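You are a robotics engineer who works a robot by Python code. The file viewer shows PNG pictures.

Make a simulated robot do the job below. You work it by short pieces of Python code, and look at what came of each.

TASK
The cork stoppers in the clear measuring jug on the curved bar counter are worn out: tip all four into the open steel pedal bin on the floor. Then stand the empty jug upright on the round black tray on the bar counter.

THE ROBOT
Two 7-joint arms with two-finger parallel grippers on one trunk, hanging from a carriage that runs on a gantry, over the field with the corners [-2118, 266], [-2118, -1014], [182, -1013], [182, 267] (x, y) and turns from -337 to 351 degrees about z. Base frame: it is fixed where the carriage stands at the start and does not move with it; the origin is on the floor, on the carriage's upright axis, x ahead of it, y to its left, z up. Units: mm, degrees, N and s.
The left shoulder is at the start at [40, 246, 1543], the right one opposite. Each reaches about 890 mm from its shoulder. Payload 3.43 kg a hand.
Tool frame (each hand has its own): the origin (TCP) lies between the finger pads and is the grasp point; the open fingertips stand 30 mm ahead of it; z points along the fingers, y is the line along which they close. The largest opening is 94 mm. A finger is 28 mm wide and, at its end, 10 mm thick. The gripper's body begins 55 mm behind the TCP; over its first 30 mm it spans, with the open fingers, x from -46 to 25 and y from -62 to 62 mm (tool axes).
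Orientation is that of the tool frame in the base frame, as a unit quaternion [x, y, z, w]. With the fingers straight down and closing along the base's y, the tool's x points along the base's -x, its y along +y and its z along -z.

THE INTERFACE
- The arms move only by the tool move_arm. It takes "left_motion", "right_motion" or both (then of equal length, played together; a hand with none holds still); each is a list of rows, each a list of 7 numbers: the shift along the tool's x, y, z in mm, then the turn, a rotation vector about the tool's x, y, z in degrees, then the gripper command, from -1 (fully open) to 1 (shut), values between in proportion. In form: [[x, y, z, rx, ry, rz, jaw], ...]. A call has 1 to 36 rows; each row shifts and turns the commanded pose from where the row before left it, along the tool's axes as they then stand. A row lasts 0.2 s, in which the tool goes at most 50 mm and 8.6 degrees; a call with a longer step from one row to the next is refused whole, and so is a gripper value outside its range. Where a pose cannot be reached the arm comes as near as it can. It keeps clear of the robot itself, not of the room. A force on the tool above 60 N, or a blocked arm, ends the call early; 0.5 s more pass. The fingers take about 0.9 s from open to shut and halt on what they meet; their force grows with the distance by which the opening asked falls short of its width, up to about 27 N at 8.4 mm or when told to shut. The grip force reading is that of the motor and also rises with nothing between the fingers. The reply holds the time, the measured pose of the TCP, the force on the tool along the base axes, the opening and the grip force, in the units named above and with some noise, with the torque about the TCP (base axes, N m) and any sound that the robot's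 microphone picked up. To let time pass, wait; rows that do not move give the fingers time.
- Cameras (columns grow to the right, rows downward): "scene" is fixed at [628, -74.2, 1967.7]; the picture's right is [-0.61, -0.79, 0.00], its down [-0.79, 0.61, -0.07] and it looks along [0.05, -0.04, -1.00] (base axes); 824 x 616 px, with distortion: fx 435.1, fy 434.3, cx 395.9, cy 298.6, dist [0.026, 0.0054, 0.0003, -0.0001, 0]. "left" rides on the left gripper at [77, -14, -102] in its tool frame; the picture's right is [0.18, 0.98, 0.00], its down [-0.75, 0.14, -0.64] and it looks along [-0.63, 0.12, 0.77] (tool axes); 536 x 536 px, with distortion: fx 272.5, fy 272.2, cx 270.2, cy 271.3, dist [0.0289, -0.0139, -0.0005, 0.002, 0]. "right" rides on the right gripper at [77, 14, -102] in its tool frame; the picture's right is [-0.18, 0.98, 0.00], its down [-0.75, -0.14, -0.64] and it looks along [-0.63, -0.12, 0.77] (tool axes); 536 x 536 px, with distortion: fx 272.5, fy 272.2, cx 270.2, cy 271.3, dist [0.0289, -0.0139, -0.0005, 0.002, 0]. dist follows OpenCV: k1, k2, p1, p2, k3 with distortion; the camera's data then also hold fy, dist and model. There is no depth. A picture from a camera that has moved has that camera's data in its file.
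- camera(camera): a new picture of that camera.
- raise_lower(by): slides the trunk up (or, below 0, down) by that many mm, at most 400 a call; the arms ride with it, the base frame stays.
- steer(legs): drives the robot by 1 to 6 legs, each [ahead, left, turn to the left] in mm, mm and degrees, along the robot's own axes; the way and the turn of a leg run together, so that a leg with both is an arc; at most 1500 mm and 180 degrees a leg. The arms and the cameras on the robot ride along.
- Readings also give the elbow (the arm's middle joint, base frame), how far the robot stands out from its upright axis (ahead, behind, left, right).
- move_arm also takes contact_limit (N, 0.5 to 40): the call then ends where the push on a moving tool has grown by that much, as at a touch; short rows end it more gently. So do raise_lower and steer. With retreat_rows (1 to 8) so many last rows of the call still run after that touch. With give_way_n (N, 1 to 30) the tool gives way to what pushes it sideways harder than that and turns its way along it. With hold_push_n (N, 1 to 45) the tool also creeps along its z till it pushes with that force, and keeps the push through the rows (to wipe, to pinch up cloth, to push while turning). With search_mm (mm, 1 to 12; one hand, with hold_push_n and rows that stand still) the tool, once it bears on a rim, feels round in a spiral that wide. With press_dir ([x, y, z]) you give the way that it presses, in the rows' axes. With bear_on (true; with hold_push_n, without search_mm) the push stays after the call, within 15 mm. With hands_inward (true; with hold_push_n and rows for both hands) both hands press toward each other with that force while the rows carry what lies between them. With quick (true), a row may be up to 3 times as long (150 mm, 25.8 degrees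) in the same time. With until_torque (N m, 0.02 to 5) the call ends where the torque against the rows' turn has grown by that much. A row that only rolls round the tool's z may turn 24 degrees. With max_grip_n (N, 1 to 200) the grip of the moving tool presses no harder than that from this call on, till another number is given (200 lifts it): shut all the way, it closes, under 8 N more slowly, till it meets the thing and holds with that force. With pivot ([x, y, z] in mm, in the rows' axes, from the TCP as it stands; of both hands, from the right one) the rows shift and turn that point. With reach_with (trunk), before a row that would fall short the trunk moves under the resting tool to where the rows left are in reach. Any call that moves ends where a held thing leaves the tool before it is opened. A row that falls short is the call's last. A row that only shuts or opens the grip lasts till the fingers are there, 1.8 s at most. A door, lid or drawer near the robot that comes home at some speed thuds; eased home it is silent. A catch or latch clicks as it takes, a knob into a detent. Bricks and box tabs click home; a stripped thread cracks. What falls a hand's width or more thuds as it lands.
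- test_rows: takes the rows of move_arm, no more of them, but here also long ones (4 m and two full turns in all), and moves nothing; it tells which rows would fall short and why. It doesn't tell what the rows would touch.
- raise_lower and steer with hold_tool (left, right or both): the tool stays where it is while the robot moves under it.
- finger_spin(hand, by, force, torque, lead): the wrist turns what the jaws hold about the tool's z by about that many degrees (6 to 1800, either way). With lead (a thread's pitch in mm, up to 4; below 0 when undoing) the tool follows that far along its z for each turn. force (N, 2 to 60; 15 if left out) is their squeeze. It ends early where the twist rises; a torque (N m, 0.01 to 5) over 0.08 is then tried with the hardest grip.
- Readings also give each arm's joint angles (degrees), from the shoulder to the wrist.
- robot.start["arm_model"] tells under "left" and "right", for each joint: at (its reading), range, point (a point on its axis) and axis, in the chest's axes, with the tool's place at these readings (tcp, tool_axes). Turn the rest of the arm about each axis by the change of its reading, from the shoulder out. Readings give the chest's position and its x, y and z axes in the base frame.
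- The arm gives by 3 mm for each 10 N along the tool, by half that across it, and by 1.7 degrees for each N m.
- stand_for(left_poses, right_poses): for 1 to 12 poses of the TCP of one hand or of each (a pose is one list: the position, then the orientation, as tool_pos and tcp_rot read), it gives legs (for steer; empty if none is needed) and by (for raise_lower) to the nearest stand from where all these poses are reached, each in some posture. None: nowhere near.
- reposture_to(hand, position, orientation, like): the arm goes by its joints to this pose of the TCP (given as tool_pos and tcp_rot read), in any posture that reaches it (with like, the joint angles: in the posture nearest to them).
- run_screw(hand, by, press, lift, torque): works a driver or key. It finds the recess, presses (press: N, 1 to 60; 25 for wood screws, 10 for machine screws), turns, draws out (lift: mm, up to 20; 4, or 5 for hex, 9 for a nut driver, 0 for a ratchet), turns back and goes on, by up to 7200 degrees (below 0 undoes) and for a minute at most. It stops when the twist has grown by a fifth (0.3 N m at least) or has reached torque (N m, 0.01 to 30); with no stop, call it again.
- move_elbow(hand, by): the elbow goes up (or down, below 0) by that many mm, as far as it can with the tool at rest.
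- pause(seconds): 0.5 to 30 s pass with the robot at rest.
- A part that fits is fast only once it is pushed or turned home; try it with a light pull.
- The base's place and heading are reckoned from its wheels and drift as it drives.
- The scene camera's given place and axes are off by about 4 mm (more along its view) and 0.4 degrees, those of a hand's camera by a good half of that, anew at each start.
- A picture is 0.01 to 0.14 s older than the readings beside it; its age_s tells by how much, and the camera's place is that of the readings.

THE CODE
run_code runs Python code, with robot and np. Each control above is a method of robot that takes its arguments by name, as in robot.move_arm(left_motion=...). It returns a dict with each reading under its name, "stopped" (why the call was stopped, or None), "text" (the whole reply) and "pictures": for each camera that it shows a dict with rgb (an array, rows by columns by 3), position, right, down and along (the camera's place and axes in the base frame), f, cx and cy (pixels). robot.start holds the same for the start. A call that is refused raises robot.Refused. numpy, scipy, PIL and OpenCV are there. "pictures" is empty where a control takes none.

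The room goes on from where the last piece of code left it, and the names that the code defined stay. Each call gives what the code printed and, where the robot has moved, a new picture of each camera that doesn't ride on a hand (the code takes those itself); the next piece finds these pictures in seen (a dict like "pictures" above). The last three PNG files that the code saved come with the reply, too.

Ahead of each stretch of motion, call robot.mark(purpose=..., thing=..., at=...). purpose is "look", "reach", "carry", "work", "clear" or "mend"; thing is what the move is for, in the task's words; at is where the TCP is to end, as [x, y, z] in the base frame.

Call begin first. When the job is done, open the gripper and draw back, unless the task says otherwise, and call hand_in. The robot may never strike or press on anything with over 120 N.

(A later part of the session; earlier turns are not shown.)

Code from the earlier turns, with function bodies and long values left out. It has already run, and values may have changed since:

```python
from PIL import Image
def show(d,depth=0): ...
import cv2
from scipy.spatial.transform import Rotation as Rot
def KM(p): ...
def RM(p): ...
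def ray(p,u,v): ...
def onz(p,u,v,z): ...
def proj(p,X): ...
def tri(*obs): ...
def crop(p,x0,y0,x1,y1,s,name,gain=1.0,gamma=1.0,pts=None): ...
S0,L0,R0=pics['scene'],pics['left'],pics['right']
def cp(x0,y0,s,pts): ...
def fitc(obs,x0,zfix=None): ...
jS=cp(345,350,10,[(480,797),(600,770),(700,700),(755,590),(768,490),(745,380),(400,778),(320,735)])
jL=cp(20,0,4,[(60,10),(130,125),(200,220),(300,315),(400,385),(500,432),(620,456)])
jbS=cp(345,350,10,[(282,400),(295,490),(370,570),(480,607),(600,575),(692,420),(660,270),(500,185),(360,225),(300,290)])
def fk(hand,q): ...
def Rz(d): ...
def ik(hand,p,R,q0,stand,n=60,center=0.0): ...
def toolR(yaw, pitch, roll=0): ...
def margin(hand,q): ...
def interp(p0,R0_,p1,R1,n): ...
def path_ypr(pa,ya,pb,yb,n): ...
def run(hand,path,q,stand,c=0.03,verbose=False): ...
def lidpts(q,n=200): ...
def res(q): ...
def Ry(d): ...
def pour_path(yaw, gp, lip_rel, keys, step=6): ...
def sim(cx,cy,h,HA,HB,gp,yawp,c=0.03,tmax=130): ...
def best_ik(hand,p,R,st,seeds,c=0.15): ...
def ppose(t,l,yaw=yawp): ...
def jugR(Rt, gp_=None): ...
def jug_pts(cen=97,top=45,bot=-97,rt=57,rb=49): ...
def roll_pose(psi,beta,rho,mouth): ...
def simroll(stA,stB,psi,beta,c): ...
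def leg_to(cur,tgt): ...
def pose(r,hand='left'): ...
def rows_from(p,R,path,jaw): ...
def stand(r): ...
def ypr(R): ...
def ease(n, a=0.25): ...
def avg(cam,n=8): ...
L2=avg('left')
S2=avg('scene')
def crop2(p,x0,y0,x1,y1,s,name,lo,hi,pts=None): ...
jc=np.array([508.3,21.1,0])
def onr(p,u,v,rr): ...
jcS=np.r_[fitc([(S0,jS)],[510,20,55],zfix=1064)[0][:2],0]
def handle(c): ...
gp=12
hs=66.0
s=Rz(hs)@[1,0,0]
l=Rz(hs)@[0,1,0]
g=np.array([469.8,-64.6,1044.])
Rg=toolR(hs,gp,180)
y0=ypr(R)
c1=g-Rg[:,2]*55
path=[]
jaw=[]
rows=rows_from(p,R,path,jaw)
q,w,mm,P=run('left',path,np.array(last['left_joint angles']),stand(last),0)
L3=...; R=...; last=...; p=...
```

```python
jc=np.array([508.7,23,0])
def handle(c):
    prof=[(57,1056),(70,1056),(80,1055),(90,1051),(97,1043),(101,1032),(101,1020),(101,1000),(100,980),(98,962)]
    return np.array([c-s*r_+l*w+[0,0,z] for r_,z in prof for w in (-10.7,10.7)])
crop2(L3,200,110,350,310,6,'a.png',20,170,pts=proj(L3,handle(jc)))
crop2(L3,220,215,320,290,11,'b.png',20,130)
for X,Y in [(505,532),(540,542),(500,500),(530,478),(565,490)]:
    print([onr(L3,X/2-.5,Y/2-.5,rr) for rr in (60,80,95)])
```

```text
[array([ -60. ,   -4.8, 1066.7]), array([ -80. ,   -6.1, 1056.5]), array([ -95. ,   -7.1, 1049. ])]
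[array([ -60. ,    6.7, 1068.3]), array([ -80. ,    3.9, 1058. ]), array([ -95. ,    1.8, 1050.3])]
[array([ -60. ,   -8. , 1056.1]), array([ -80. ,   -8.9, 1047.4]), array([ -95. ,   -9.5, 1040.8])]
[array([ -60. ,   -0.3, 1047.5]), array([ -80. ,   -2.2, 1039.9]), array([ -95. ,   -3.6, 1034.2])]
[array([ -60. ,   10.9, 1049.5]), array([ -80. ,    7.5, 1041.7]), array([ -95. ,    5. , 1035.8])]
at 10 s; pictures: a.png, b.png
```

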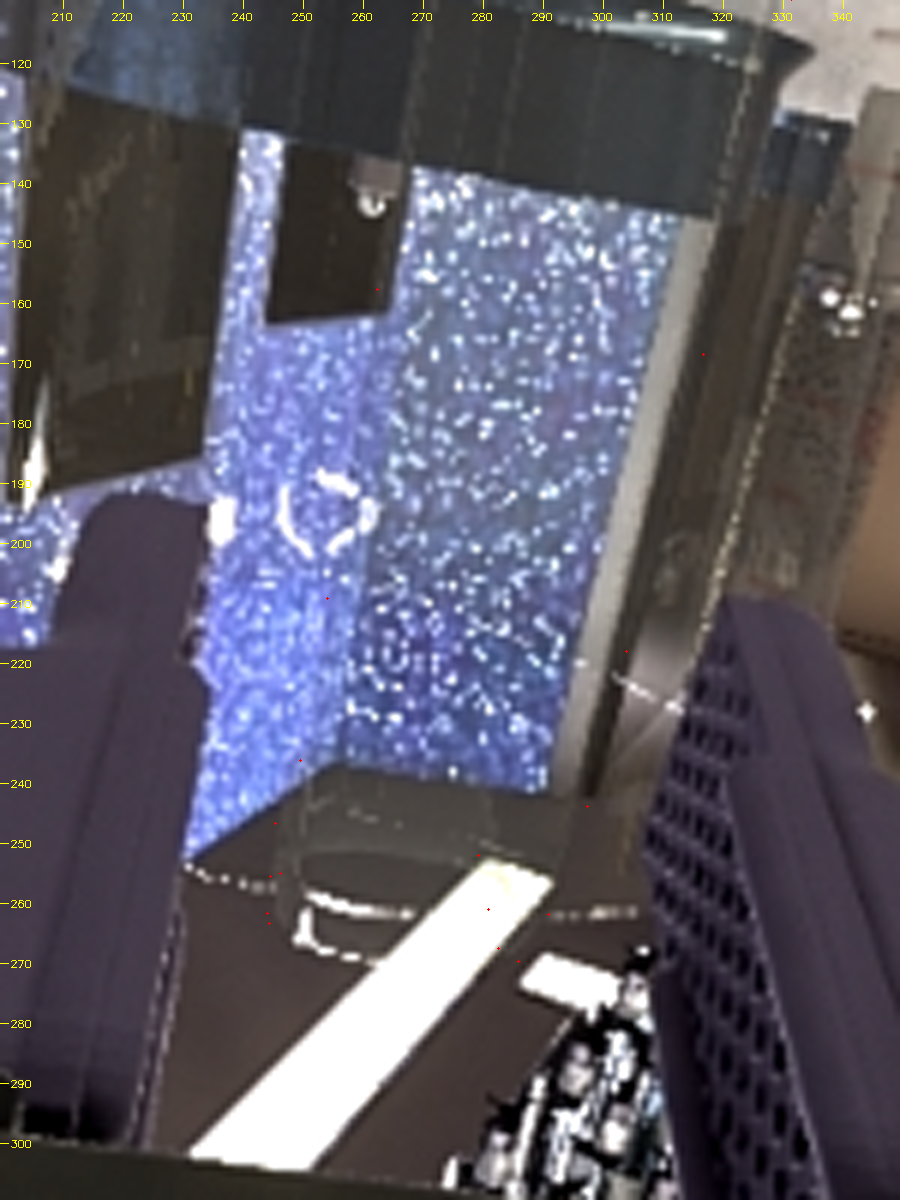

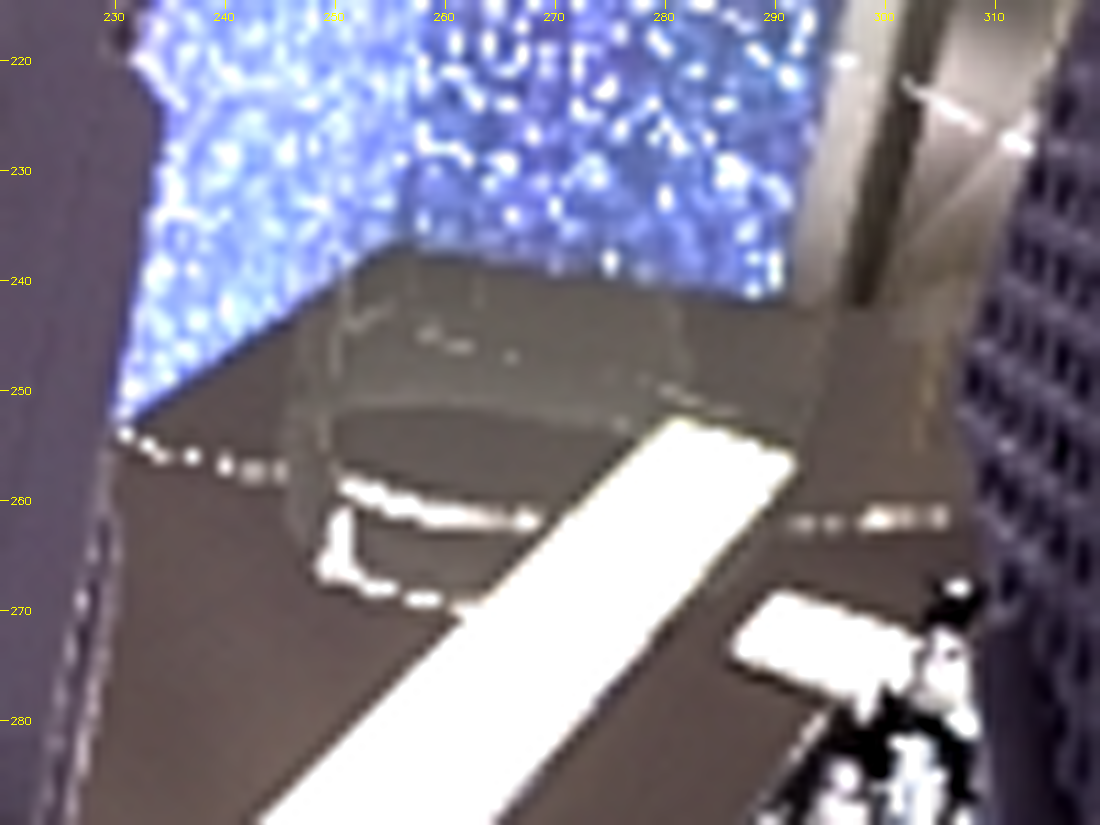

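```python
robot.mark(purpose='reach',thing='handle of the clear measuring jug',at=[469,-64,1044.5])
r=robot.move_arm(left_motion=[[-3,0,-0.6,0,0,0,0.3],[0,0,0,0,0,0,1]]);last=r
print({k:r[k] for k in ('left_tool_pos','left_force','left_torque','left_grip_width','left_gripper_force','stopped')})
pG,RG=pose(r);L4=avg('left',3)
if 14<r['left_grip_width']<26:
    robot.mark(purpose='carry',thing='clear measuring jug',at=list(pG+[0,0,55]))
    path=[(pG+np.array([0,0,55])*u,RG) for u in ease(5,.5)]
    r=robot.move_arm(left_motion=rows_from(pG,RG,path,1));print(r['text']);last=r
    L5=avg('left',3);S5=avg('scene',3)
    Image.fromarray(np.hstack([L4['rgb'],L5['rgb']]).astype(np.uint8)).resize((1608,804),Image.LANCZOS).save('l.png')
    crop(S5,350,345,500,450,8,'a.png')
```

```text
{'left_tool_pos': [469.8, -65.1, 1045.3], 'left_force': [0.6, -0.7, -0.1], 'left_torque': [0.0, 0.0, 0.0], 'left_grip_width': 25.8, 'left_gripper_force': 26.7, 'stopped': None}
rows 5 max step 18.6 0.0
clock: 12.3
left_tool_pos: [468.2, -64.1, 1101.2]
left_tcp_rot: [-0.426, 0.651, 0.343, 0.527]
left_force: [-0.8, -0.2, -2.4]
left_torque: [-0.15, 0.07, -0.01]
left_grip_width: 21.9
left_gripper_force: 27.1
left_joint angles: [12.8, 22.4, -26.8, 70.0, 46.2, -22.0, 31.0]
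left_elbow: [96.5, -376.4, 1236.7]
right_tool_pos: [782.0, -877.8, 1274.6]
right_tcp_rot: [-0.263, 0.965, 0.001, 0.001]
right_force: [0.0, 0.4, -0.4]
right_torque: [0.0, 0.0, -0.04]
right_grip_width: 94.1
right_gripper_force: 0.0
right_joint angles: [-46.0, 131.9, 22.3, 102.3, -53.4, 20.6, 134.0]
right_elbow: [609.2, -1066.3, 1684.9]
left joints allow a turn about the tool's z of: [340.0, -180.0]
trunk travel left (down, up): [-696.0, 85.0]
robot x, y, heading: [165.2, -759.9, 30.3]
stands out: [655.0, 94.0, 481.0, 574.0]
chest position: [162.6, -760.4, 1542.6]
chest axes: [[0.8617, 0.5075, -0.0001], [-0.5075, 0.8617, -0.0001], [0.0001, 0.0001, 1.0]]
at 12 s; pictures: scene, l.png, a.png
```

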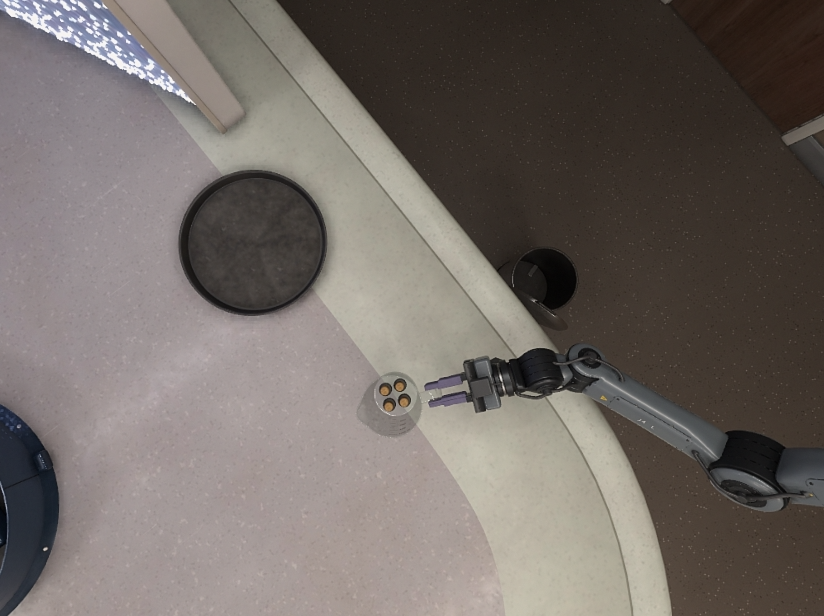

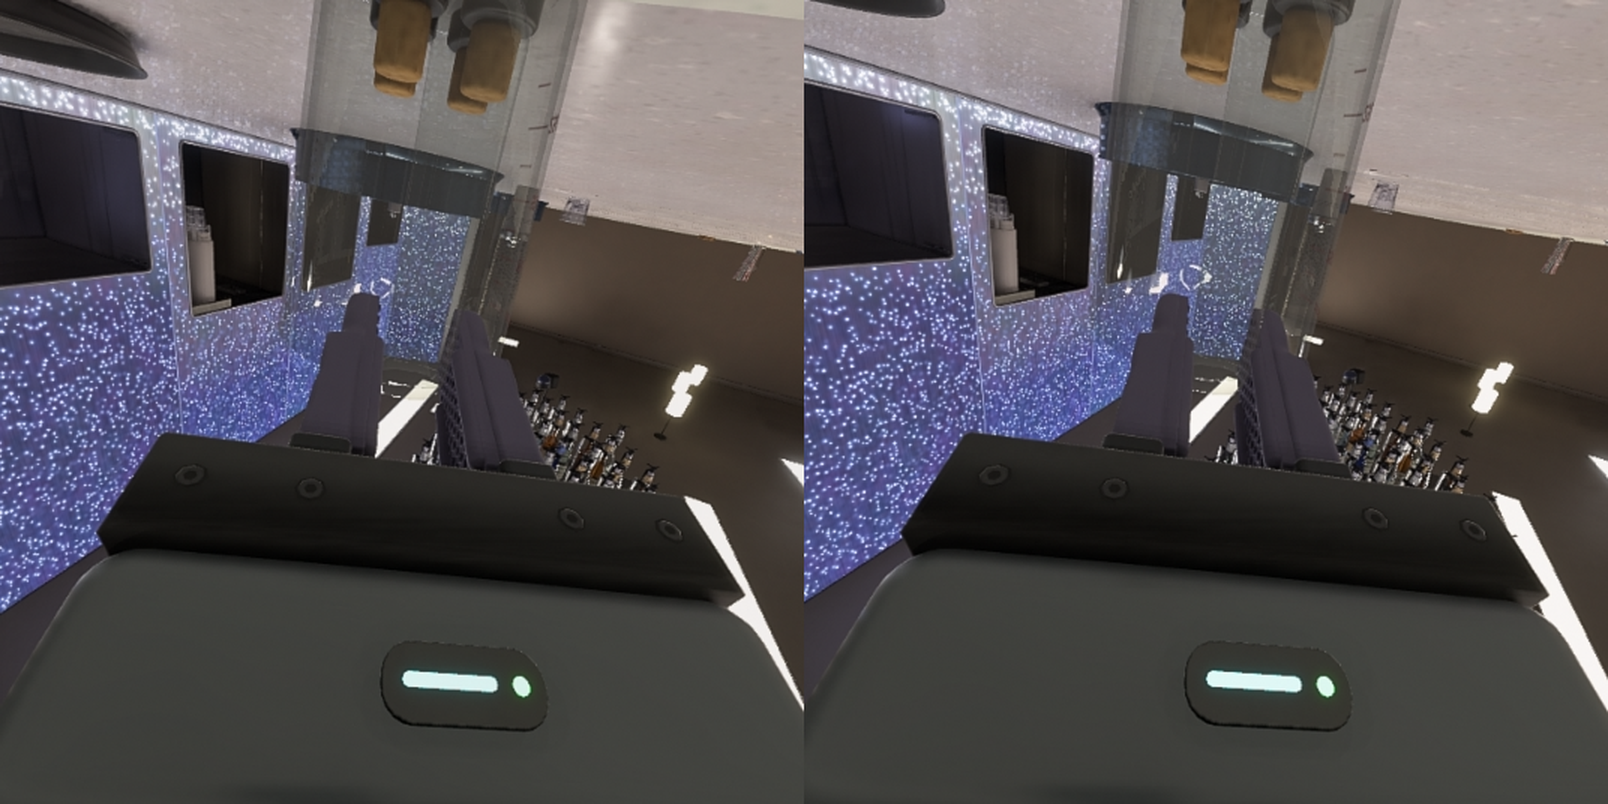

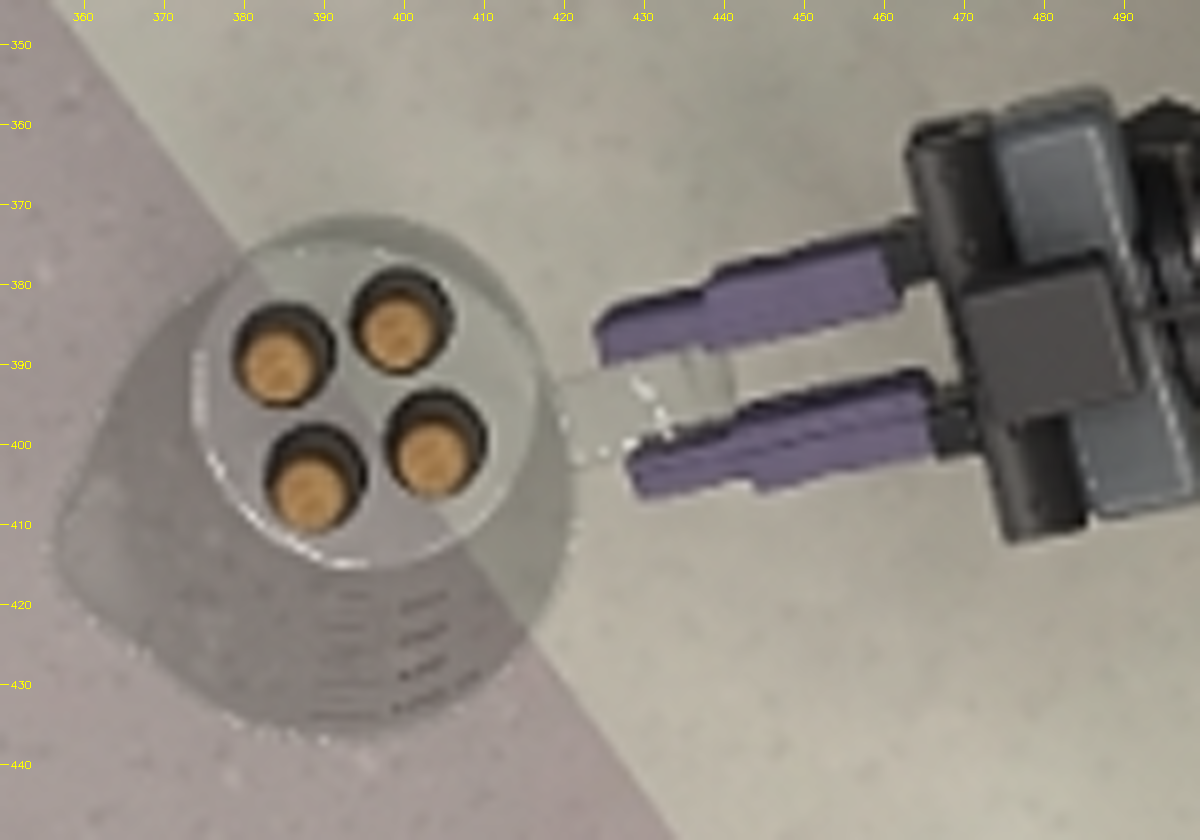

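```python
def corkblobs(p):
    im=p['rgb'].astype(float);m=((im[...,0]-im[...,2])>25)&(im[...,0]>60);m[110:]=0;m[:,:200]=0;m[:,380:]=0
    n,lab,st,ce=cv2.connectedComponentsWithStats(m.astype(np.uint8))
    return [(st[i].tolist(),ce[i].round(1).tolist()) for i in range(1,n) if st[i,4]>100]
print(corkblobs(L4),corkblobs(L5))
cork=np.array([[530.7,31.9,953],[517,2.2,953]])
for d in (0,1,2,3,4):
    Rd=Rot.from_rotvec(l*np.radians(d)).as_matrix();c0=pG+s*5
    print(d,proj(L4,(cork-c0)@Rd.T+c0).ravel())
# jug in the tool frame
droop=2.5
Jg=Rot.from_rotvec(l*np.radians(droop)).as_matrix()@Rz(hs)
def jugpts():
    a=np.linspace(0,2*np.pi,48,endpoint=False);sp=14*np.exp(-((a+np.pi)%(2*np.pi)-np.pi)**2/.1)
    cen=(jc-pG)@s
    rim=np.c_[cen+(59+sp)*np.cos(a),59*np.sin(a),np.full(48,1065-pG[2])]
    base=np.c_[cen+50*np.cos(a),50*np.sin(a),np.full(48,918-pG[2])]
    T=lambda X:X@Jg.T@RG
    return T(rim),T(base),T(np.array([[cen,0,1065-pG[2]],[cen,0,918-pG[2]]]))
rimT,baseT,axT=jugpts();upT=(axT[0]-axT[1])/np.linalg.norm(axT[0]-axT[1]);print(axT,upT*100)
bodyT=np.vstack([rimT*(1-u)+baseT*u for u in np.linspace(0,1,8)])
handT=np.array([[x,y,z] for x in (-46,25) for y in (-62,0,62) for z in (-55,-85,-120)]+[[x,y,z] for x in (60,100) for y in (-35,10) for z in (-85,-130)]+[[x,y,-190] for x in(-55,55) for y in (-65,65)],float)
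bc=np.array([420,-616,340.]);nl=Rz(108)@[1,0,0];tl=Rz(198)@[1,0,0]
def clear(p,R):
    X=np.vstack([bodyT,handT])@R.T+p;D=X-bc
    drim=np.hypot(np.hypot(D[:,0],D[:,1])-120,D[:,2]).min()
    dl=np.hypot(D@nl-118,np.maximum(0,np.hypot(D@tl,D[:,2]-130)-130)).min()
    rim=rimT@R.T+p
    return round(np.degrees(np.arccos((R@upT)[2]))),rim[rim[:,2].argmin()]-bc,round(drim),round(dl),round(X[:,2].min()-bc[2])
p,R=pose(last);stA=stand(last);relp=Rz(-stA[3])@(p-stA[:3]);relR=Rz(-stA[3])@R;print(relp,ypr(relR))
def sm(x): x=np.clip(x,0,1);return x*x*(3-2*x)
def pour(pS,RS,rhos,lipxy=(430,-642),lipz=378,beta=8):
    y=ypr(RS);m0=pS+RS@axT[0];out=[]
    for rho in rhos:
        Rt=toolR(y[0],y[1]+(beta-y[1])*sm(rho/120),y[2]-rho)
        a=Rt@upT;low=-(np.array([0,0,1.])-a*a[2]);low=low/max(np.linalg.norm(low),1e-6)*59
        u=sm(rho/105)
        mt=np.array([*lipxy,lipz])-low
        m=m0*(1-u)+mt*u
        out.append((m-Rt@axT[0],Rt))
    return out
for h,HB,jxy in [(-24,1003,(435,-690)),(-20,1003,(435,-690)),(-28,983,(440,-690))]:
    Rb=Rz(h)@relR;pb=np.r_[jxy,0]-Rb@axT[0];pb[2]=HB+relp[2];C=pb-Rz(h)@relp;stB=(*C,h);print('stand',np.array(stB))
    q=np.array(last['left_joint angles'])
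    rhos=np.arange(0,161,10)
    for rho,(pp,RR) in zip(rhos,pour(pb,Rb,rhos)):
        q,err,P=ik('left',pp,RR,q,stB,n=10)
        if h==-24 or rho==160:print(rho,pp,clear(pp,RR),q,round(max(err),1),P[3])
```

```text
[([249, 0, 38, 66, 2031], [266.7, 31.5]), ([298, 21, 48, 56, 1621], [324.2, 49.0])] [([251, 0, 39, 58, 1833], [269.7, 26.0]), ([305, 12, 47, 57, 1777], [329.4, 39.8])]
0 [265.3  55.9 267.7  43.6]
1 [265.9  51.8 268.3  39.8]
2 [266.5  47.7 268.8  36.1]
3 [267.1  43.5 269.4  32.3]
4 [267.7  39.2 269.9  28.4]
[[-35.1  -0.7  91.8]
 [109.9  -0.2 115.7]] [-98.7  -0.4 -16.3]
[ 616.7  444.9 -441.4] [ 35.8  12.1 179.9]
stand [-404.6 -864.8 1003.   -24. ]
0 [ 339.8 -709.2  561.6] (3, array([ 86.5, -59.6, 233.2]), 88, 123, 87) [ 12.8  22.4 -26.8  70.   46.2 -21.9  31. ] 0.0 [-131.4 -589.8  698.5]
10 [ 340.9 -715.4  557.1] (10, array([ 16.6, -16.2, 221.5]), 86, 132, 78) [ 12.9  19.7 -24.1  68.5  45.3 -19.3  38.7] 0.0 [-134.9 -603.6  694.2]
20 [ 342.8 -721.5  546. ] (20, array([  7.7, -19.6, 199.8]), 72, 127, 64) [ 13.6  16.5 -21.4  65.   44.2 -15.4  47.2] 0.0 [-136.7 -621.   691. ]
30 [ 345.3 -726.7  531.2] (29, array([  7.6, -23.8, 174. ]), 53, 125, 50) [ 14.9  13.3 -18.6  60.2  43.  -10.6  56.2] 0.0 [-136.1 -640.   689.7]
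40 [ 347.9 -729.9  515.1] (39, array([  8.2, -28. , 146.9]), 40, 125, 39) [ 16.5  10.3 -15.3  54.5  41.6  -5.2  65.5] 0.0 [-133.1 -658.8  690.6]
50 [ 350.2 -730.2  499.3] (49, array([  9.3, -31.2, 120.5]), 43, 126, 31) [ 18.5   7.7 -11.6  48.3  40.    0.7  74.7] 0.0 [-127.8 -675.7  693.5]
60 [ 351.8 -727.1  485. ] (59, array([ 10.2, -32.9,  96.3]), 46, 127, 28) [20.5  5.7 -7.5 42.4 38.1  6.6 83.7] 0.0 [-121.  -688.9  697.8]
70 [ 352.2 -720.4  473. ] (69, array([ 10.7, -32.8,  75.3]), 46, 128, 31) [22.3  4.5 -2.9 37.4 35.9 12.2 92.2] 0.0 [-114.5 -697.3  702.1]
80 [ 351.3 -710.6  463.8] (79, array([ 10.5, -31.2,  58.1]), 47, 128, 38) [ 23.1   3.9   1.7  34.3  33.2  16.9 100. ] 0.0 [-110.6 -700.1  704.5]
90 [ 349.  -698.9  457.9] (89, array([  9.6, -28.8,  45.7]), 49, 124, 46) [ 22.8   3.7   5.9  33.8  30.3  19.9 107.4] 0.0 [-111.8 -697.9  703.5]
100 [ 345.7 -686.8  456. ] (98, array([  8.1, -27.2,  39. ]), 57, 102, 39) [ 21.2   3.7   9.5  36.1  27.2  21.  114.5] 0.0 [-119.4 -692.9  699.1]
110 [ 341.8 -676.1  458.3] (108, array([ 13.4, -24.4,  38.1]), 63, 82, 38) [ 18.8   3.3  12.8  40.4  24.2  20.5 121.4] 0.0 [-131.5 -687.9  692.9]
120 [ 337.2 -665.7  459.8] (118, array([ 11. , -25.5,  38. ]), 64, 64, 38) [ 16.7   2.7  16.2  44.   20.9  20.1 128.3] 0.0 [-142.7 -684.7  687.9]
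130 [ 331.7 -655.8  459.6] (127, array([  8. , -27.1,  38. ]), 66, 49, 38) [ 15.1   2.   19.7  46.8  17.6  20.  135.3] 0.0 [-152.5 -683.3  684.1]
140 [ 325.1 -647.1  457.6] (136, array([ 10.5, -25.6,  38. ]), 69, 39, 38) [ 13.8   1.   23.3  48.9  14.2  20.3 142.4] 0.0 [-161.2 -683.6  681.1]
150 [ 316.7 -640.9  454.1] (145, array([ 10.9, -25.2,  38. ]), 75, 36, 38) [ 12.7  -0.2  26.8  50.5  10.9  20.8 149.5] 0.0 [-169.7 -685.7  678.6]
160 [ 306.2 -639.7  449.5] (154, array([  8.4, -28. ,  38. ]), 74, 46, 38) [ 11.7  -1.9  30.2  52.    7.8  21.4 156.4] 0.0 [-179.1 -691.   676.4]
stand [-390.3 -922.9 1003.   -20. ]
160 [ 306.4 -648.3  449.5] (154, array([  8.5, -28.1,  38. ]), 73, 49, 38) [ 12.4  -1.7  30.5  51.1   7.6  21.6 156.1] 0.0 [-173.5 -733.6  677.5]
stand [-409.7 -805.8  983.   -28. ]
160 [ 306.7 -631.1  449.5] (154, array([  8.3, -27.9,  38. ]), 75, 33, 38) [  7.9  -3.4  28.1  60.7   9.4  16.6 157.3] 0.0 [-196.2 -646.5  650.9]
at 12 s; pictures: none, as the robot has not moved
```

```python
h=-19;Rb=Rz(h)@relR;pb=np.r_[435,-690,0]-Rb@axT[0];pb[2]=p[2];C=pb-Rz(h)@relp
leg=leg_to((stA[0],stA[1],stA[3]),(C[0],C[1],h));print(C,leg)
x=np.array([stA[0],stA[1],0.]);hh=stA[3]
for k in range(1,101):
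    x+=Rz(hh+leg[2]/200)@[leg[0]/100,leg[1]/100,0];hh+=leg[2]/100
    if k%20==0:print(x[:2],round(hh),(x+Rz(hh)@(relp+relR@axT[0]))[:2])
robot.mark(purpose='carry',thing='clear measuring jug with the cork stoppers, to the pedal bin',at=[float(pb[0]),float(pb[1]),560.])
r=robot.steer(legs=[leg]);print(r['text']);last=r
L6=avg('left',2);R6=avg('right',3);S6=avg('scene',3)
Image.fromarray(np.hstack([L6['rgb'],R6['rgb']]).astype(np.uint8)).resize((1608,804),Image.LANCZOS).save('l.png')
```

```text
[-386.1 -937.3 1542.6] [-581.5954057501442, -124.87054097469758, -49.49604627203501]
[  68.5 -833. ] 21 [ 543.6 -119.1]
[ -36.6 -888.4] 11 [ 554.2 -266.8]
[-149.7 -924.8] 1 [ 539.1 -414. ]
[-267.4 -941.3] -9 [ 499.  -556.5]
[-386.1 -937.3] -19 [ 435. -690.]
clock: 15.7
left_tool_pos: [341.3, -715.5, 1099.5]
left_tcp_rot: [-0.116, 0.768, 0.091, 0.624]
left_force: [0.3, 0.4, -2.8]
left_torque: [-0.04, 0.17, 0.0]
left_grip_width: 21.9
left_gripper_force: 26.8
left_joint angles: [12.8, 22.3, -26.9, 69.8, 46.5, -21.5, 31.2]
left_elbow: [-137.7, -638.7, 1239.7]
right_tool_pos: [-71.5, -1485.5, 1274.2]
right_tcp_rot: [0.164, 0.987, -0.001, -0.001]
right_force: [0.6, -0.7, 1.1]
right_torque: [-0.01, 0.01, -0.04]
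right_grip_width: 94.1
right_gripper_force: 0.1
right_joint angles: [-46.0, 131.9, 22.4, 102.4, -53.4, 20.6, 134.0]
right_elbow: [-322.9, -1477.5, 1685.1]
trunk travel left (down, up): [-695.0, 86.0]
robot x, y, heading: [-386.4, -939.8, -18.7]
stands out: [655.0, 94.0, 481.0, 574.0]
chest position: [-385.8, -937.2, 1543.2]
chest axes: [[0.9466, -0.3225, 0.0], [0.3225, 0.9466, 0.0], [0.0, 0.0, 1.0]]
at 16 s; pictures: scene, l.png
```

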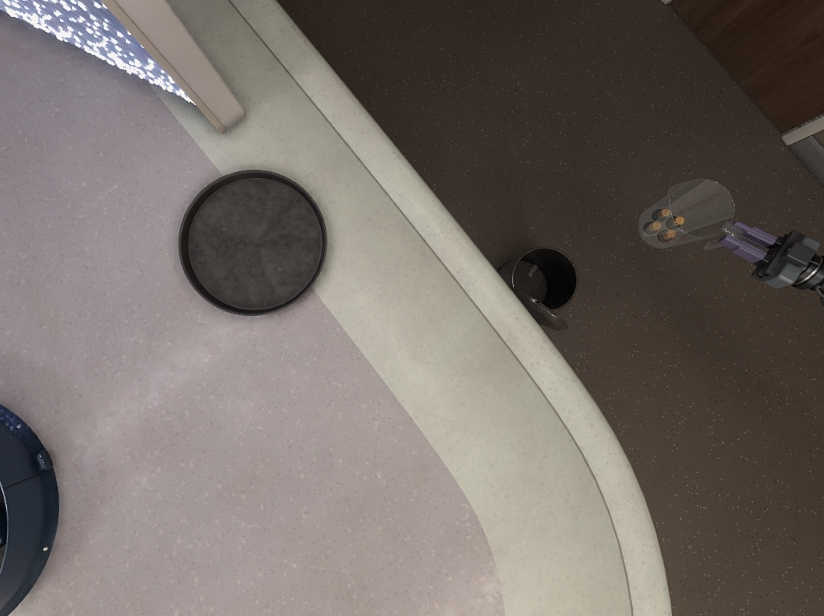

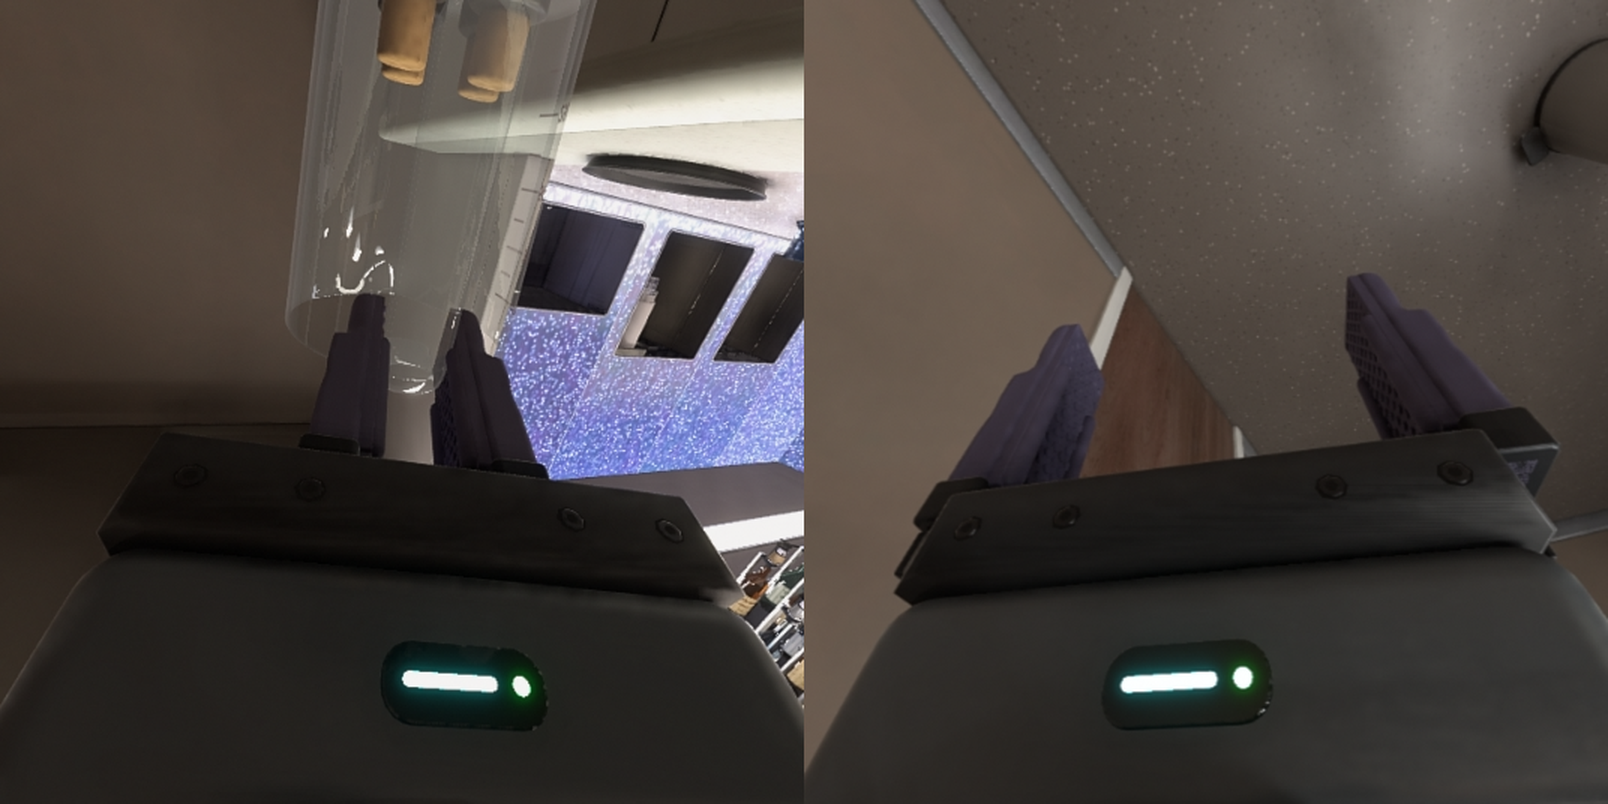

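```python
p,R=pose(last)
pts=np.vstack([rimT,baseT,[[x,y,30] for x in (-14,14) for y in (-21,21)]])@R.T+p
crop(S6,620,160,824,300,6,'a.png',gain=1.8,gamma=.8,pts=proj(S6,pts))
a=np.linspace(0,2*np.pi,60)
binring=lambda z,r_=120:np.c_[420+r_*np.cos(a),-616+r_*np.sin(a),np.full(60,z)]
crop(R6,440,0,536,130,7,'b.png',gain=1.8,gamma=.8,pts=proj(R6,np.vstack([binring(0),binring(340)])))
crop(S6,485,230,605,340,8,'c.png',gain=2,gamma=.8,pts=proj(S6,np.vstack([binring(0),binring(340)])))
print('wall',[onz(R6,u,v,0) for u,v in [(100,20),(215,182),(290,285)]])
```

```text
wall [array([ -498.8, -1967.2,     0. ]), array([  201.4, -1964.9,     0. ]), array([ 1038.7, -1953. ,     0. ])]
at 16 s; pictures: a.png, b.png, c.png
```

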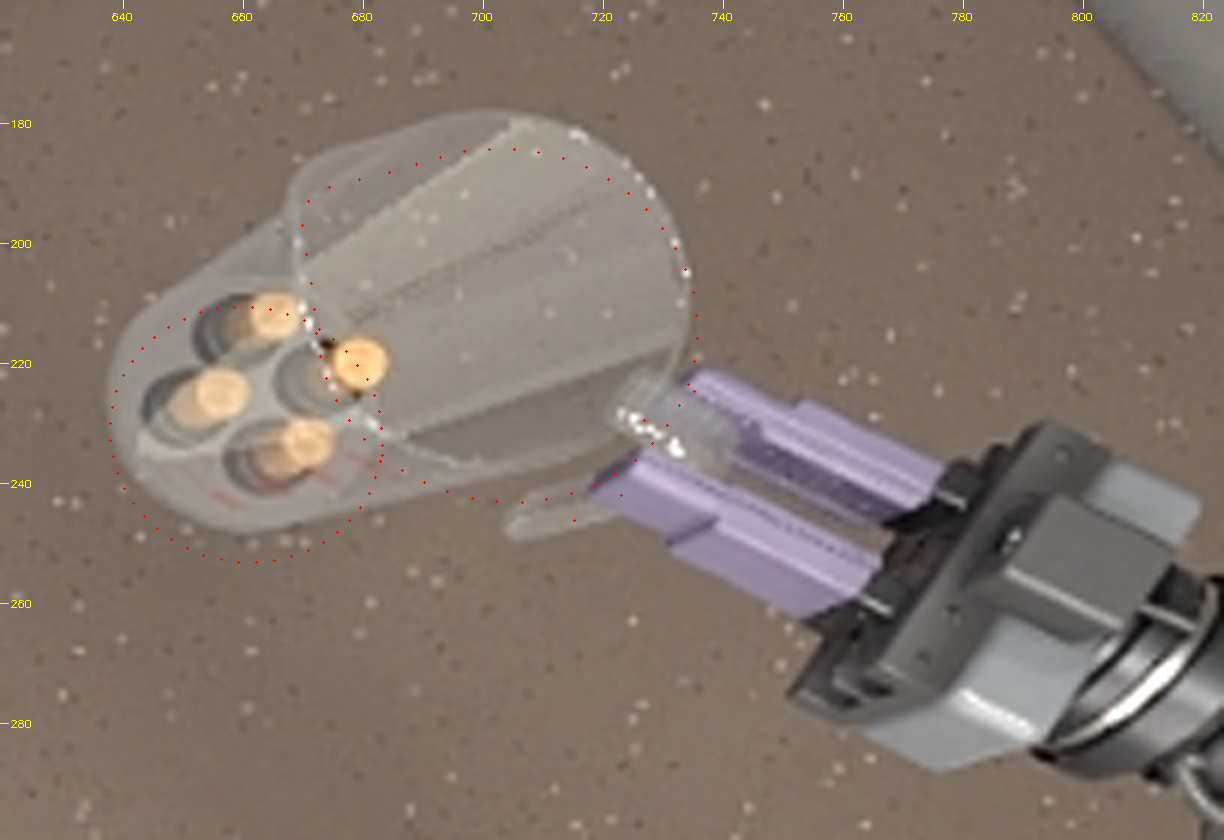

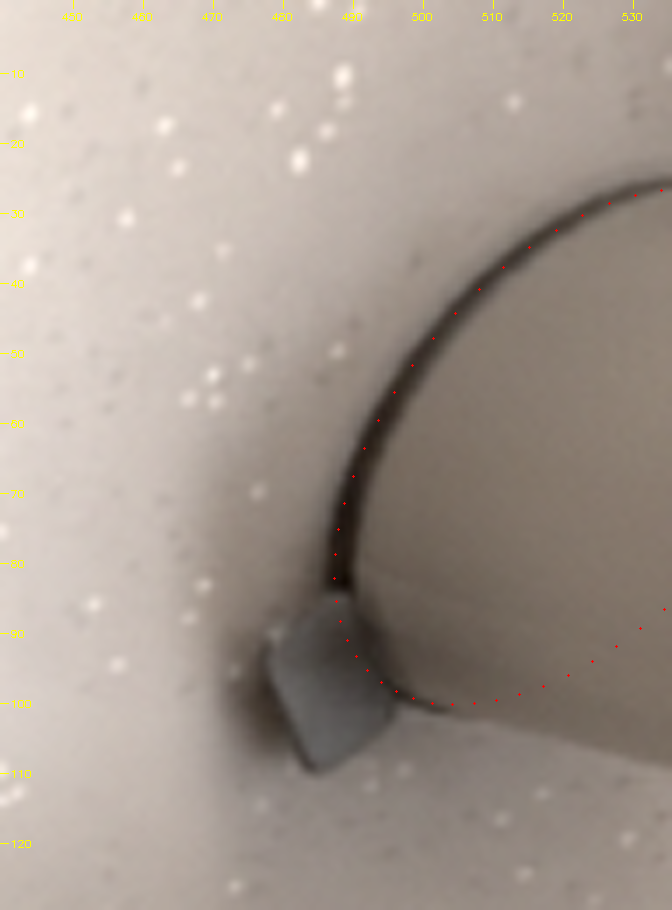

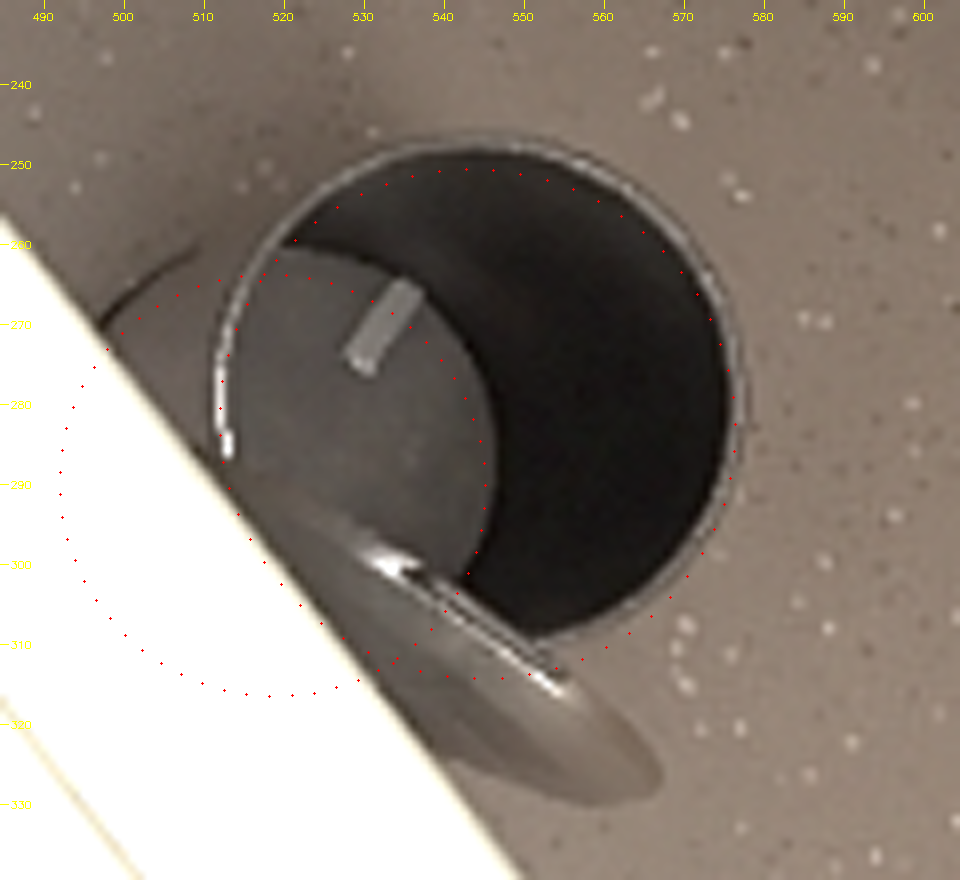

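```python
r=robot.raise_lower(by=-400);last=r
print({k:r[k] for k in ('left_tool_pos','left_force','left_grip_width','stopped','chest position')})
if r['stopped'] is None:
    r=robot.raise_lower(by=-130);last=r;print(r['text'])
L7=avg('left',2);S7=avg('scene',3)
p,R=pose(last)
pts=np.vstack([rimT,baseT,[[x,y,30] for x in (-14,14) for y in (-21,21)]])@R.T+p
crop(S7,490,210,680,350,6,'a.png',gain=1.8,gamma=.8,pts=proj(S7,pts))
crop(L7,0,0,536,330,2,'l.png',gain=1.5,gamma=.8,pts=proj(L7,binring(340)[(binring(340)-L7['position'])@L7['along']>100]))
```

```text
{'left_tool_pos': [340.2, -716.6, 700.9], 'left_force': [0.3, -0.5, -1.8], 'left_grip_width': 21.9, 'stopped': None, 'chest position': [-386.2, -938.7, 1142.9]}
clock: 23.2
left_tool_pos: [340.9, -716.5, 570.7]
left_tcp_rot: [-0.116, 0.768, 0.091, 0.624]
left_force: [0.0, -0.5, -2.0]
left_torque: [-0.04, 0.17, -0.02]
left_grip_width: 21.9
left_gripper_force: 27.1
left_joint angles: [12.8, 22.3, -27.0, 69.7, 46.5, -21.5, 31.3]
left_elbow: [-141.4, -640.2, 709.5]
right_tool_pos: [-71.1, -1485.0, 746.4]
right_tcp_rot: [0.164, 0.987, -0.001, -0.001]
right_force: [0.0, -0.5, 0.0]
right_torque: [-0.03, -0.04, 0.02]
right_grip_width: 94.1
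right_gripper_force: 0.1
right_joint angles: [-46.1, 132.0, 22.3, 102.3, -53.3, 20.7, 134.1]
right_elbow: [-325.9, -1474.8, 1153.2]
trunk travel left (down, up): [-165.0, 616.0]
robot x, y, heading: [-386.9, -939.8, -18.7]
stands out: [655.0, 94.0, 481.0, 573.0]
chest position: [-386.8, -938.4, 1013.7]
chest axes: [[0.9465, -0.3227, 0.0002], [0.3227, 0.9465, -0.0001], [-0.0001, 0.0001, 1.0]]
at 23 s; pictures: scene, a.png, l.png
```

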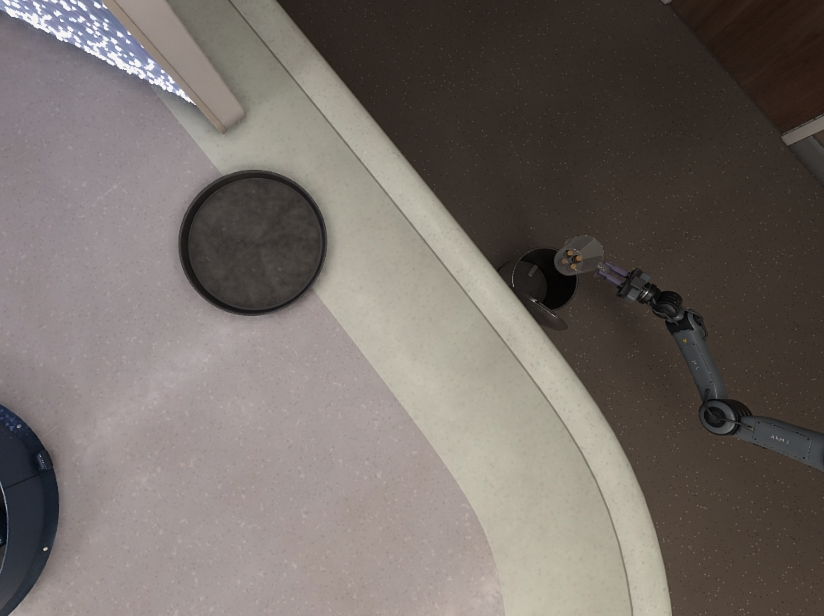

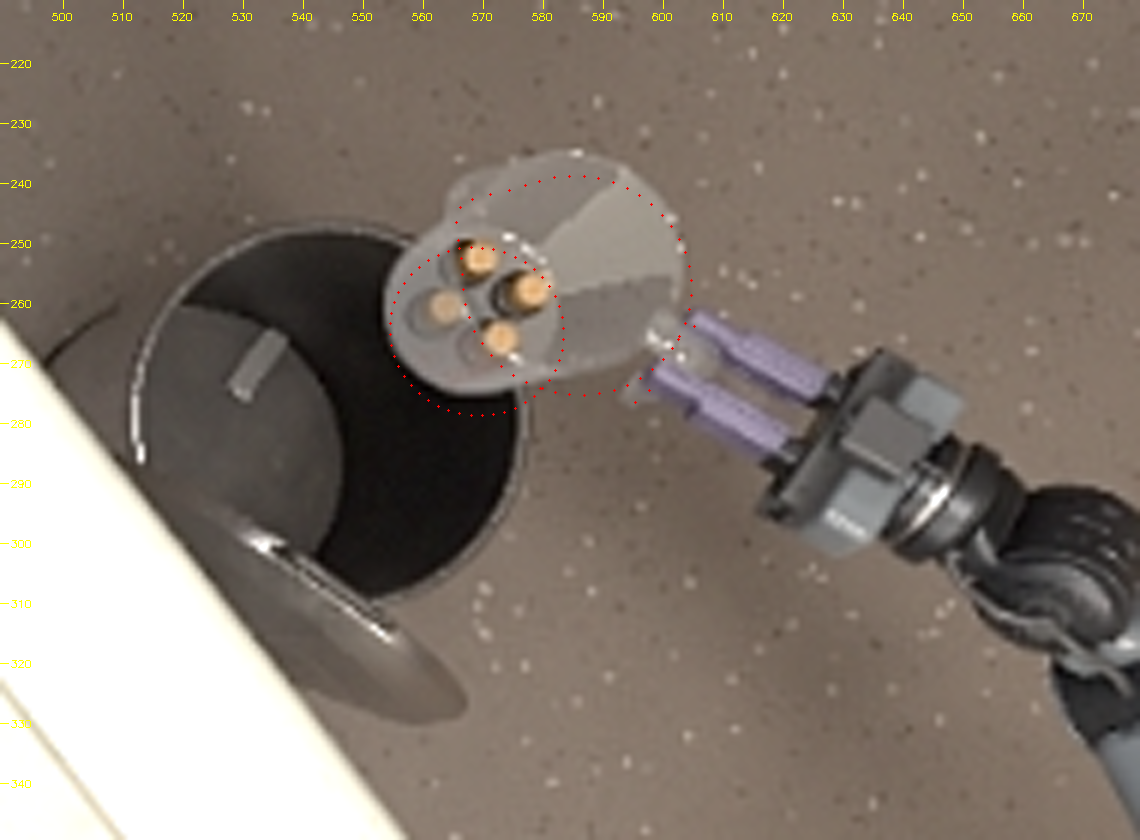

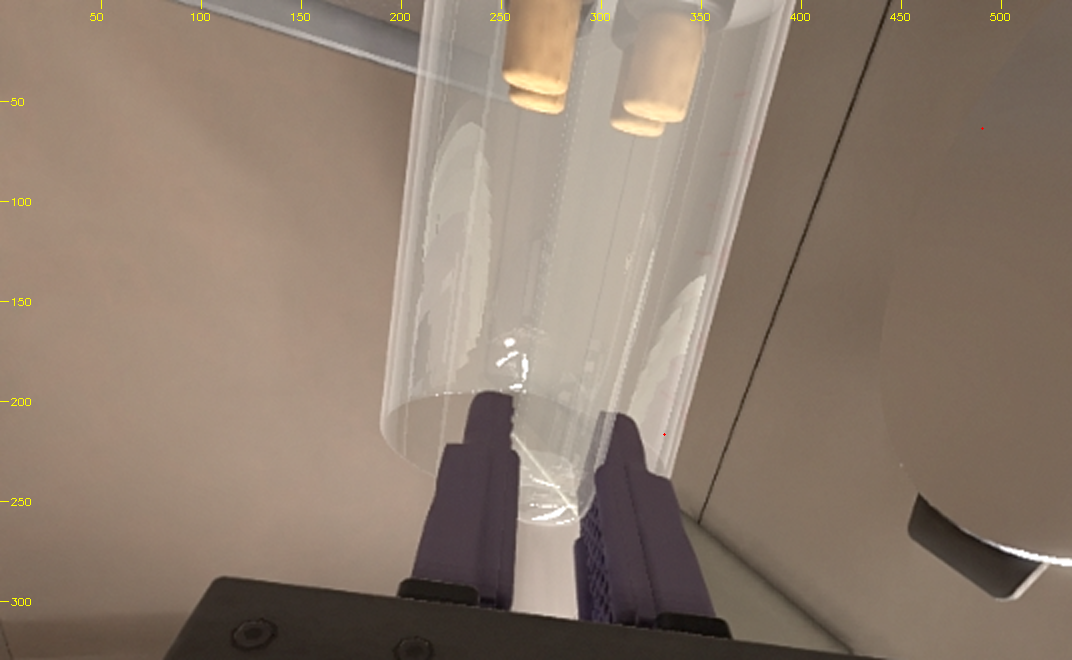

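```python
Xl,e=tri((L7,487,272),(S7,546,309+3.5));print(Xl,e,(Xl-bc)@nl,(Xl-bc)@tl)
Xl,e=tri((L7,515,278),(R0,234,32));print(Xl,e,(Xl-bc)@nl,(Xl-bc)@tl)
for u,v in [(440,170),(447,225),(470,258),(535,282),(450,110),(490,45)]:
    d=ray(L7,u,v);o=L7['position'];print([ (lambda X:np.array([(X-bc)@tl,X[2]]))(o+d*((k-(o-bc)@nl)/(d@nl))) for k in (110,125,140)])
def pour(pS,RS,rhos,lipxy=(430,-643),lipz=380,beta=8,dyaw=5):
    y=ypr(RS);m0=pS+RS@axT[0];out=[]
    for rho in rhos:
        Rt=toolR(y[0]+dyaw*sm(rho/140),y[1]+(beta-y[1])*sm(rho/120),y[2]-rho)
        a=Rt@upT;low=-(np.array([0,0,1.])-a*a[2]);low=low/max(np.linalg.norm(low),1e-6)*59
        u=sm(rho/108)
        m=m0*(1-u)+(np.array([*lipxy,lipz])-low)*u
        out.append((m-Rt@axT[0],Rt))
    return out
pS,RS=pose(last)
steps=[2.5,5,7]+[8]*7+[7,6,5,4.5]+[4]*11+[3,2,1.5]
rhos=np.cumsum(steps);print(rhos)
path=pour(pS,RS,rhos);q=np.array(last['left_joint angles'])
for rho,(pp,RR) in zip(rhos,path):
    q,err,P=ik('left',pp,RR,q,stand(last),n=10);print(rho,pp,clear(pp,RR),q,round(max(err),1))
rows=rows_from(pS,RS,path,1)
print(robot.test_rows(left_motion=rows)['text'])
```

```text
[ 377.2 -474.2  601.5] [array([1.3, 0.6]), array([-0. , -0.4])] 148.069784601831 -3.139598845703307
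[ 363.5 -472.5  596.3] [array([-7.5, -2.9]), array([ 0.3, -3.5])] 153.9079181057973 9.361171478791595
[array([-85.2, 525.7]), array([-109.1,  526.3]), array([-132.9,  527. ])]
[array([-34.8, 571.1]), array([-54.8, 575.2]), array([-74.8, 579.3])]
[array([ 10.9, 585.9]), array([ -5.6, 591.2]), array([-22.1, 596.4])]
[array([ 68.2, 576.4]), array([ 56.2, 580.9]), array([ 44.1, 585.5])]
[array([-115. ,  468.2]), array([-141.2,  464.4]), array([-167.4,  460.6])]
[array([-95.8, 416.2]), array([-120.5,  408.4]), array([-145.2,  400.6])]
[  2.5   7.5  14.5  22.5  30.5  38.5  46.5  54.5  62.5  70.5  77.5  83.5  88.5  93.   97.  101.  105.  109.  113.  117.  121.  125.  129.  133.  137.  140.
 142.  143.5]
2.5 [ 341.3 -718.   570.4] (4, array([ 41.6, -20.8, 242.2]), 99, 133, 96) [ 12.9  21.7 -26.3  69.2  46.1 -20.8  33.3] 0.0
7.5 [ 342.2 -721.1  568.1] (8, array([ 10.8, -14.6, 235.4]), 98, 133, 91) [ 13.1  20.3 -24.9  68.4  45.7 -19.5  37.1] 0.0
14.5 [ 344.  -725.6  562. ] (15, array([  2.4, -17.5, 222. ]), 91, 135, 82) [ 13.5  18.  -23.1  66.3  45.1 -17.2  42.9] 0.0
22.5 [ 346.6 -730.6  551.9] (22, array([  2.2, -20.6, 203.2]), 77, 138, 71) [ 14.4  15.3 -20.8  62.8  44.3 -13.8  49.8] 0.0
30.5 [ 349.7 -734.8  539.8] (30, array([  2.9, -24.1, 182.3]), 61, 141, 60) [ 15.8  12.5 -18.4  58.3  43.5  -9.8  57. ] 0.0
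38.5 [ 352.9 -737.9  526.9] (38, array([  4. , -27.7, 160.5]), 50, 141, 50) [ 17.6   9.8 -15.7  53.   42.7  -5.2  64.4] 0.0
46.5 [ 356.  -739.3  513.9] (46, array([  5.6, -30.7, 138.9]), 49, 143, 43) [ 19.8   7.3 -12.7  47.1  41.8  -0.2  71.9] 0.0
54.5 [ 358.6 -738.7  501.5] (54, array([  7.2, -32.9, 118.2]), 54, 145, 39) [22.4  5.2 -9.1 40.6 40.7  5.2 79.4] 0.0
62.5 [ 360.5 -735.9  490.2] (62, array([  8.7, -34.1,  99.1]), 54, 148, 37) [25.4  3.5 -4.9 33.7 39.5 11.  86.6] 0.0
70.5 [ 361.2 -731.   480.2] (69, array([  9.7, -34. ,  82. ]), 54, 149, 39) [28.7  2.3  0.2 26.5 37.9 17.4 93.3] 0.0
77.5 [ 360.9 -725.1  472.7] (76, array([ 10.1, -33.2,  68.9]), 54, 150, 43) [31.7  1.9  5.9 20.3 35.8 23.5 97.9] 0.0
83.5 [ 359.9 -719.2  467.5] (82, array([ 10.1, -32. ,  59.4]), 53, 145, 49) [ 33.5   1.9  11.6  16.5  32.9  28.4 100.2] 0.0
88.5 [ 358.5 -713.8  464. ] (87, array([  9.8, -31. ,  52.7]), 54, 138, 53) [ 33.9   2.1  15.6  15.5  30.4  31.  102.1] 0.0
93.0 [ 356.9 -708.7  461.5] (92, array([  9.3, -30. ,  47.7]), 56, 132, 48) [ 33.6   2.2  17.8  15.7  28.8  32.2 104.6] 0.0
97.0 [ 355.2 -704.2  460.1] (96, array([  8.8, -29.3,  44.3]), 58, 127, 44) [ 32.9   2.3  18.8  16.8  27.9  32.3 107.7] 0.0
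101.0 [ 353.3 -699.9  459.3] (99, array([  8.2, -28.9,  41.8]), 61, 121, 42) [ 31.7   2.2  19.1  18.8  27.4  31.7 111.3] 0.0
105.0 [ 351.2 -695.7  459.2] (103, array([  7.5, -28.7,  40.4]), 66, 114, 40) [ 30.1   2.   19.2  21.6  27.   30.6 114.8] 0.0
109.0 [ 349.1 -692.   460.1] (107, array([  6.8, -29.1,  40.1]), 68, 107, 40) [ 28.3   1.7  19.4  24.9  26.5  29.3 118.1] 0.0
113.0 [ 346.8 -688.3  460.9] (111, array([ 12.4, -25.3,  40.1]), 68, 100, 40) [ 26.8   1.4  20.   27.9  25.6  28.3 121.1] 0.0
117.0 [ 344.4 -684.7  461.6] (115, array([ 11.6, -25.8,  40. ]), 68, 93, 40) [ 25.4   1.   20.9  30.4  24.6  27.5 123.9] 0.0
121.0 [ 341.9 -681.2  461.9] (119, array([ 10.6, -26.5,  40. ]), 69, 87, 40) [ 24.2   0.7  22.   32.7  23.5  26.9 126.6] 0.0
125.0 [ 339.1 -677.7  462. ] (123, array([  9.6, -27.3,  40. ]), 70, 81, 40) [ 23.2   0.3  23.2  34.6  22.3  26.5 129.3] 0.0
129.0 [ 336.3 -674.4  461.7] (126, array([  8.5, -28.2,  40. ]), 71, 75, 40) [ 22.3  -0.1  24.4  36.3  21.   26.2 132. ] 0.0
133.0 [ 333.2 -671.2  461.2] (130, array([  7.2, -29.3,  40.1]), 72, 70, 40) [ 21.5  -0.5  25.7  37.8  19.7  26.  134.7] 0.0
137.0 [ 330.  -668.4  460.4] (134, array([ 11.6, -25.5,  40. ]), 73, 65, 40) [ 20.7  -0.9  27.   39.1  18.4  25.9 137.5] 0.0
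140.0 [ 327.5 -666.4  459.6] (137, array([ 10.4, -26.6,  40. ]), 74, 62, 40) [ 20.2  -1.2  28.   40.   17.4  25.9 139.5] 0.0
142.0 [ 325.7 -665.2  459. ] (138, array([  9.6, -27.5,  40. ]), 75, 60, 40) [ 19.9  -1.4  28.7  40.6  16.7  25.9 140.9] 0.0
143.5 [ 324.4 -664.4  458.5] (140, array([  8.9, -28.2,  40. ]), 76, 59, 40) [ 19.6  -1.6  29.2  41.   16.2  25.9 141.9] 0.0
rows 28 max step 13.7 8.1
every row is in reach
at 23 s; pictures: scene
```

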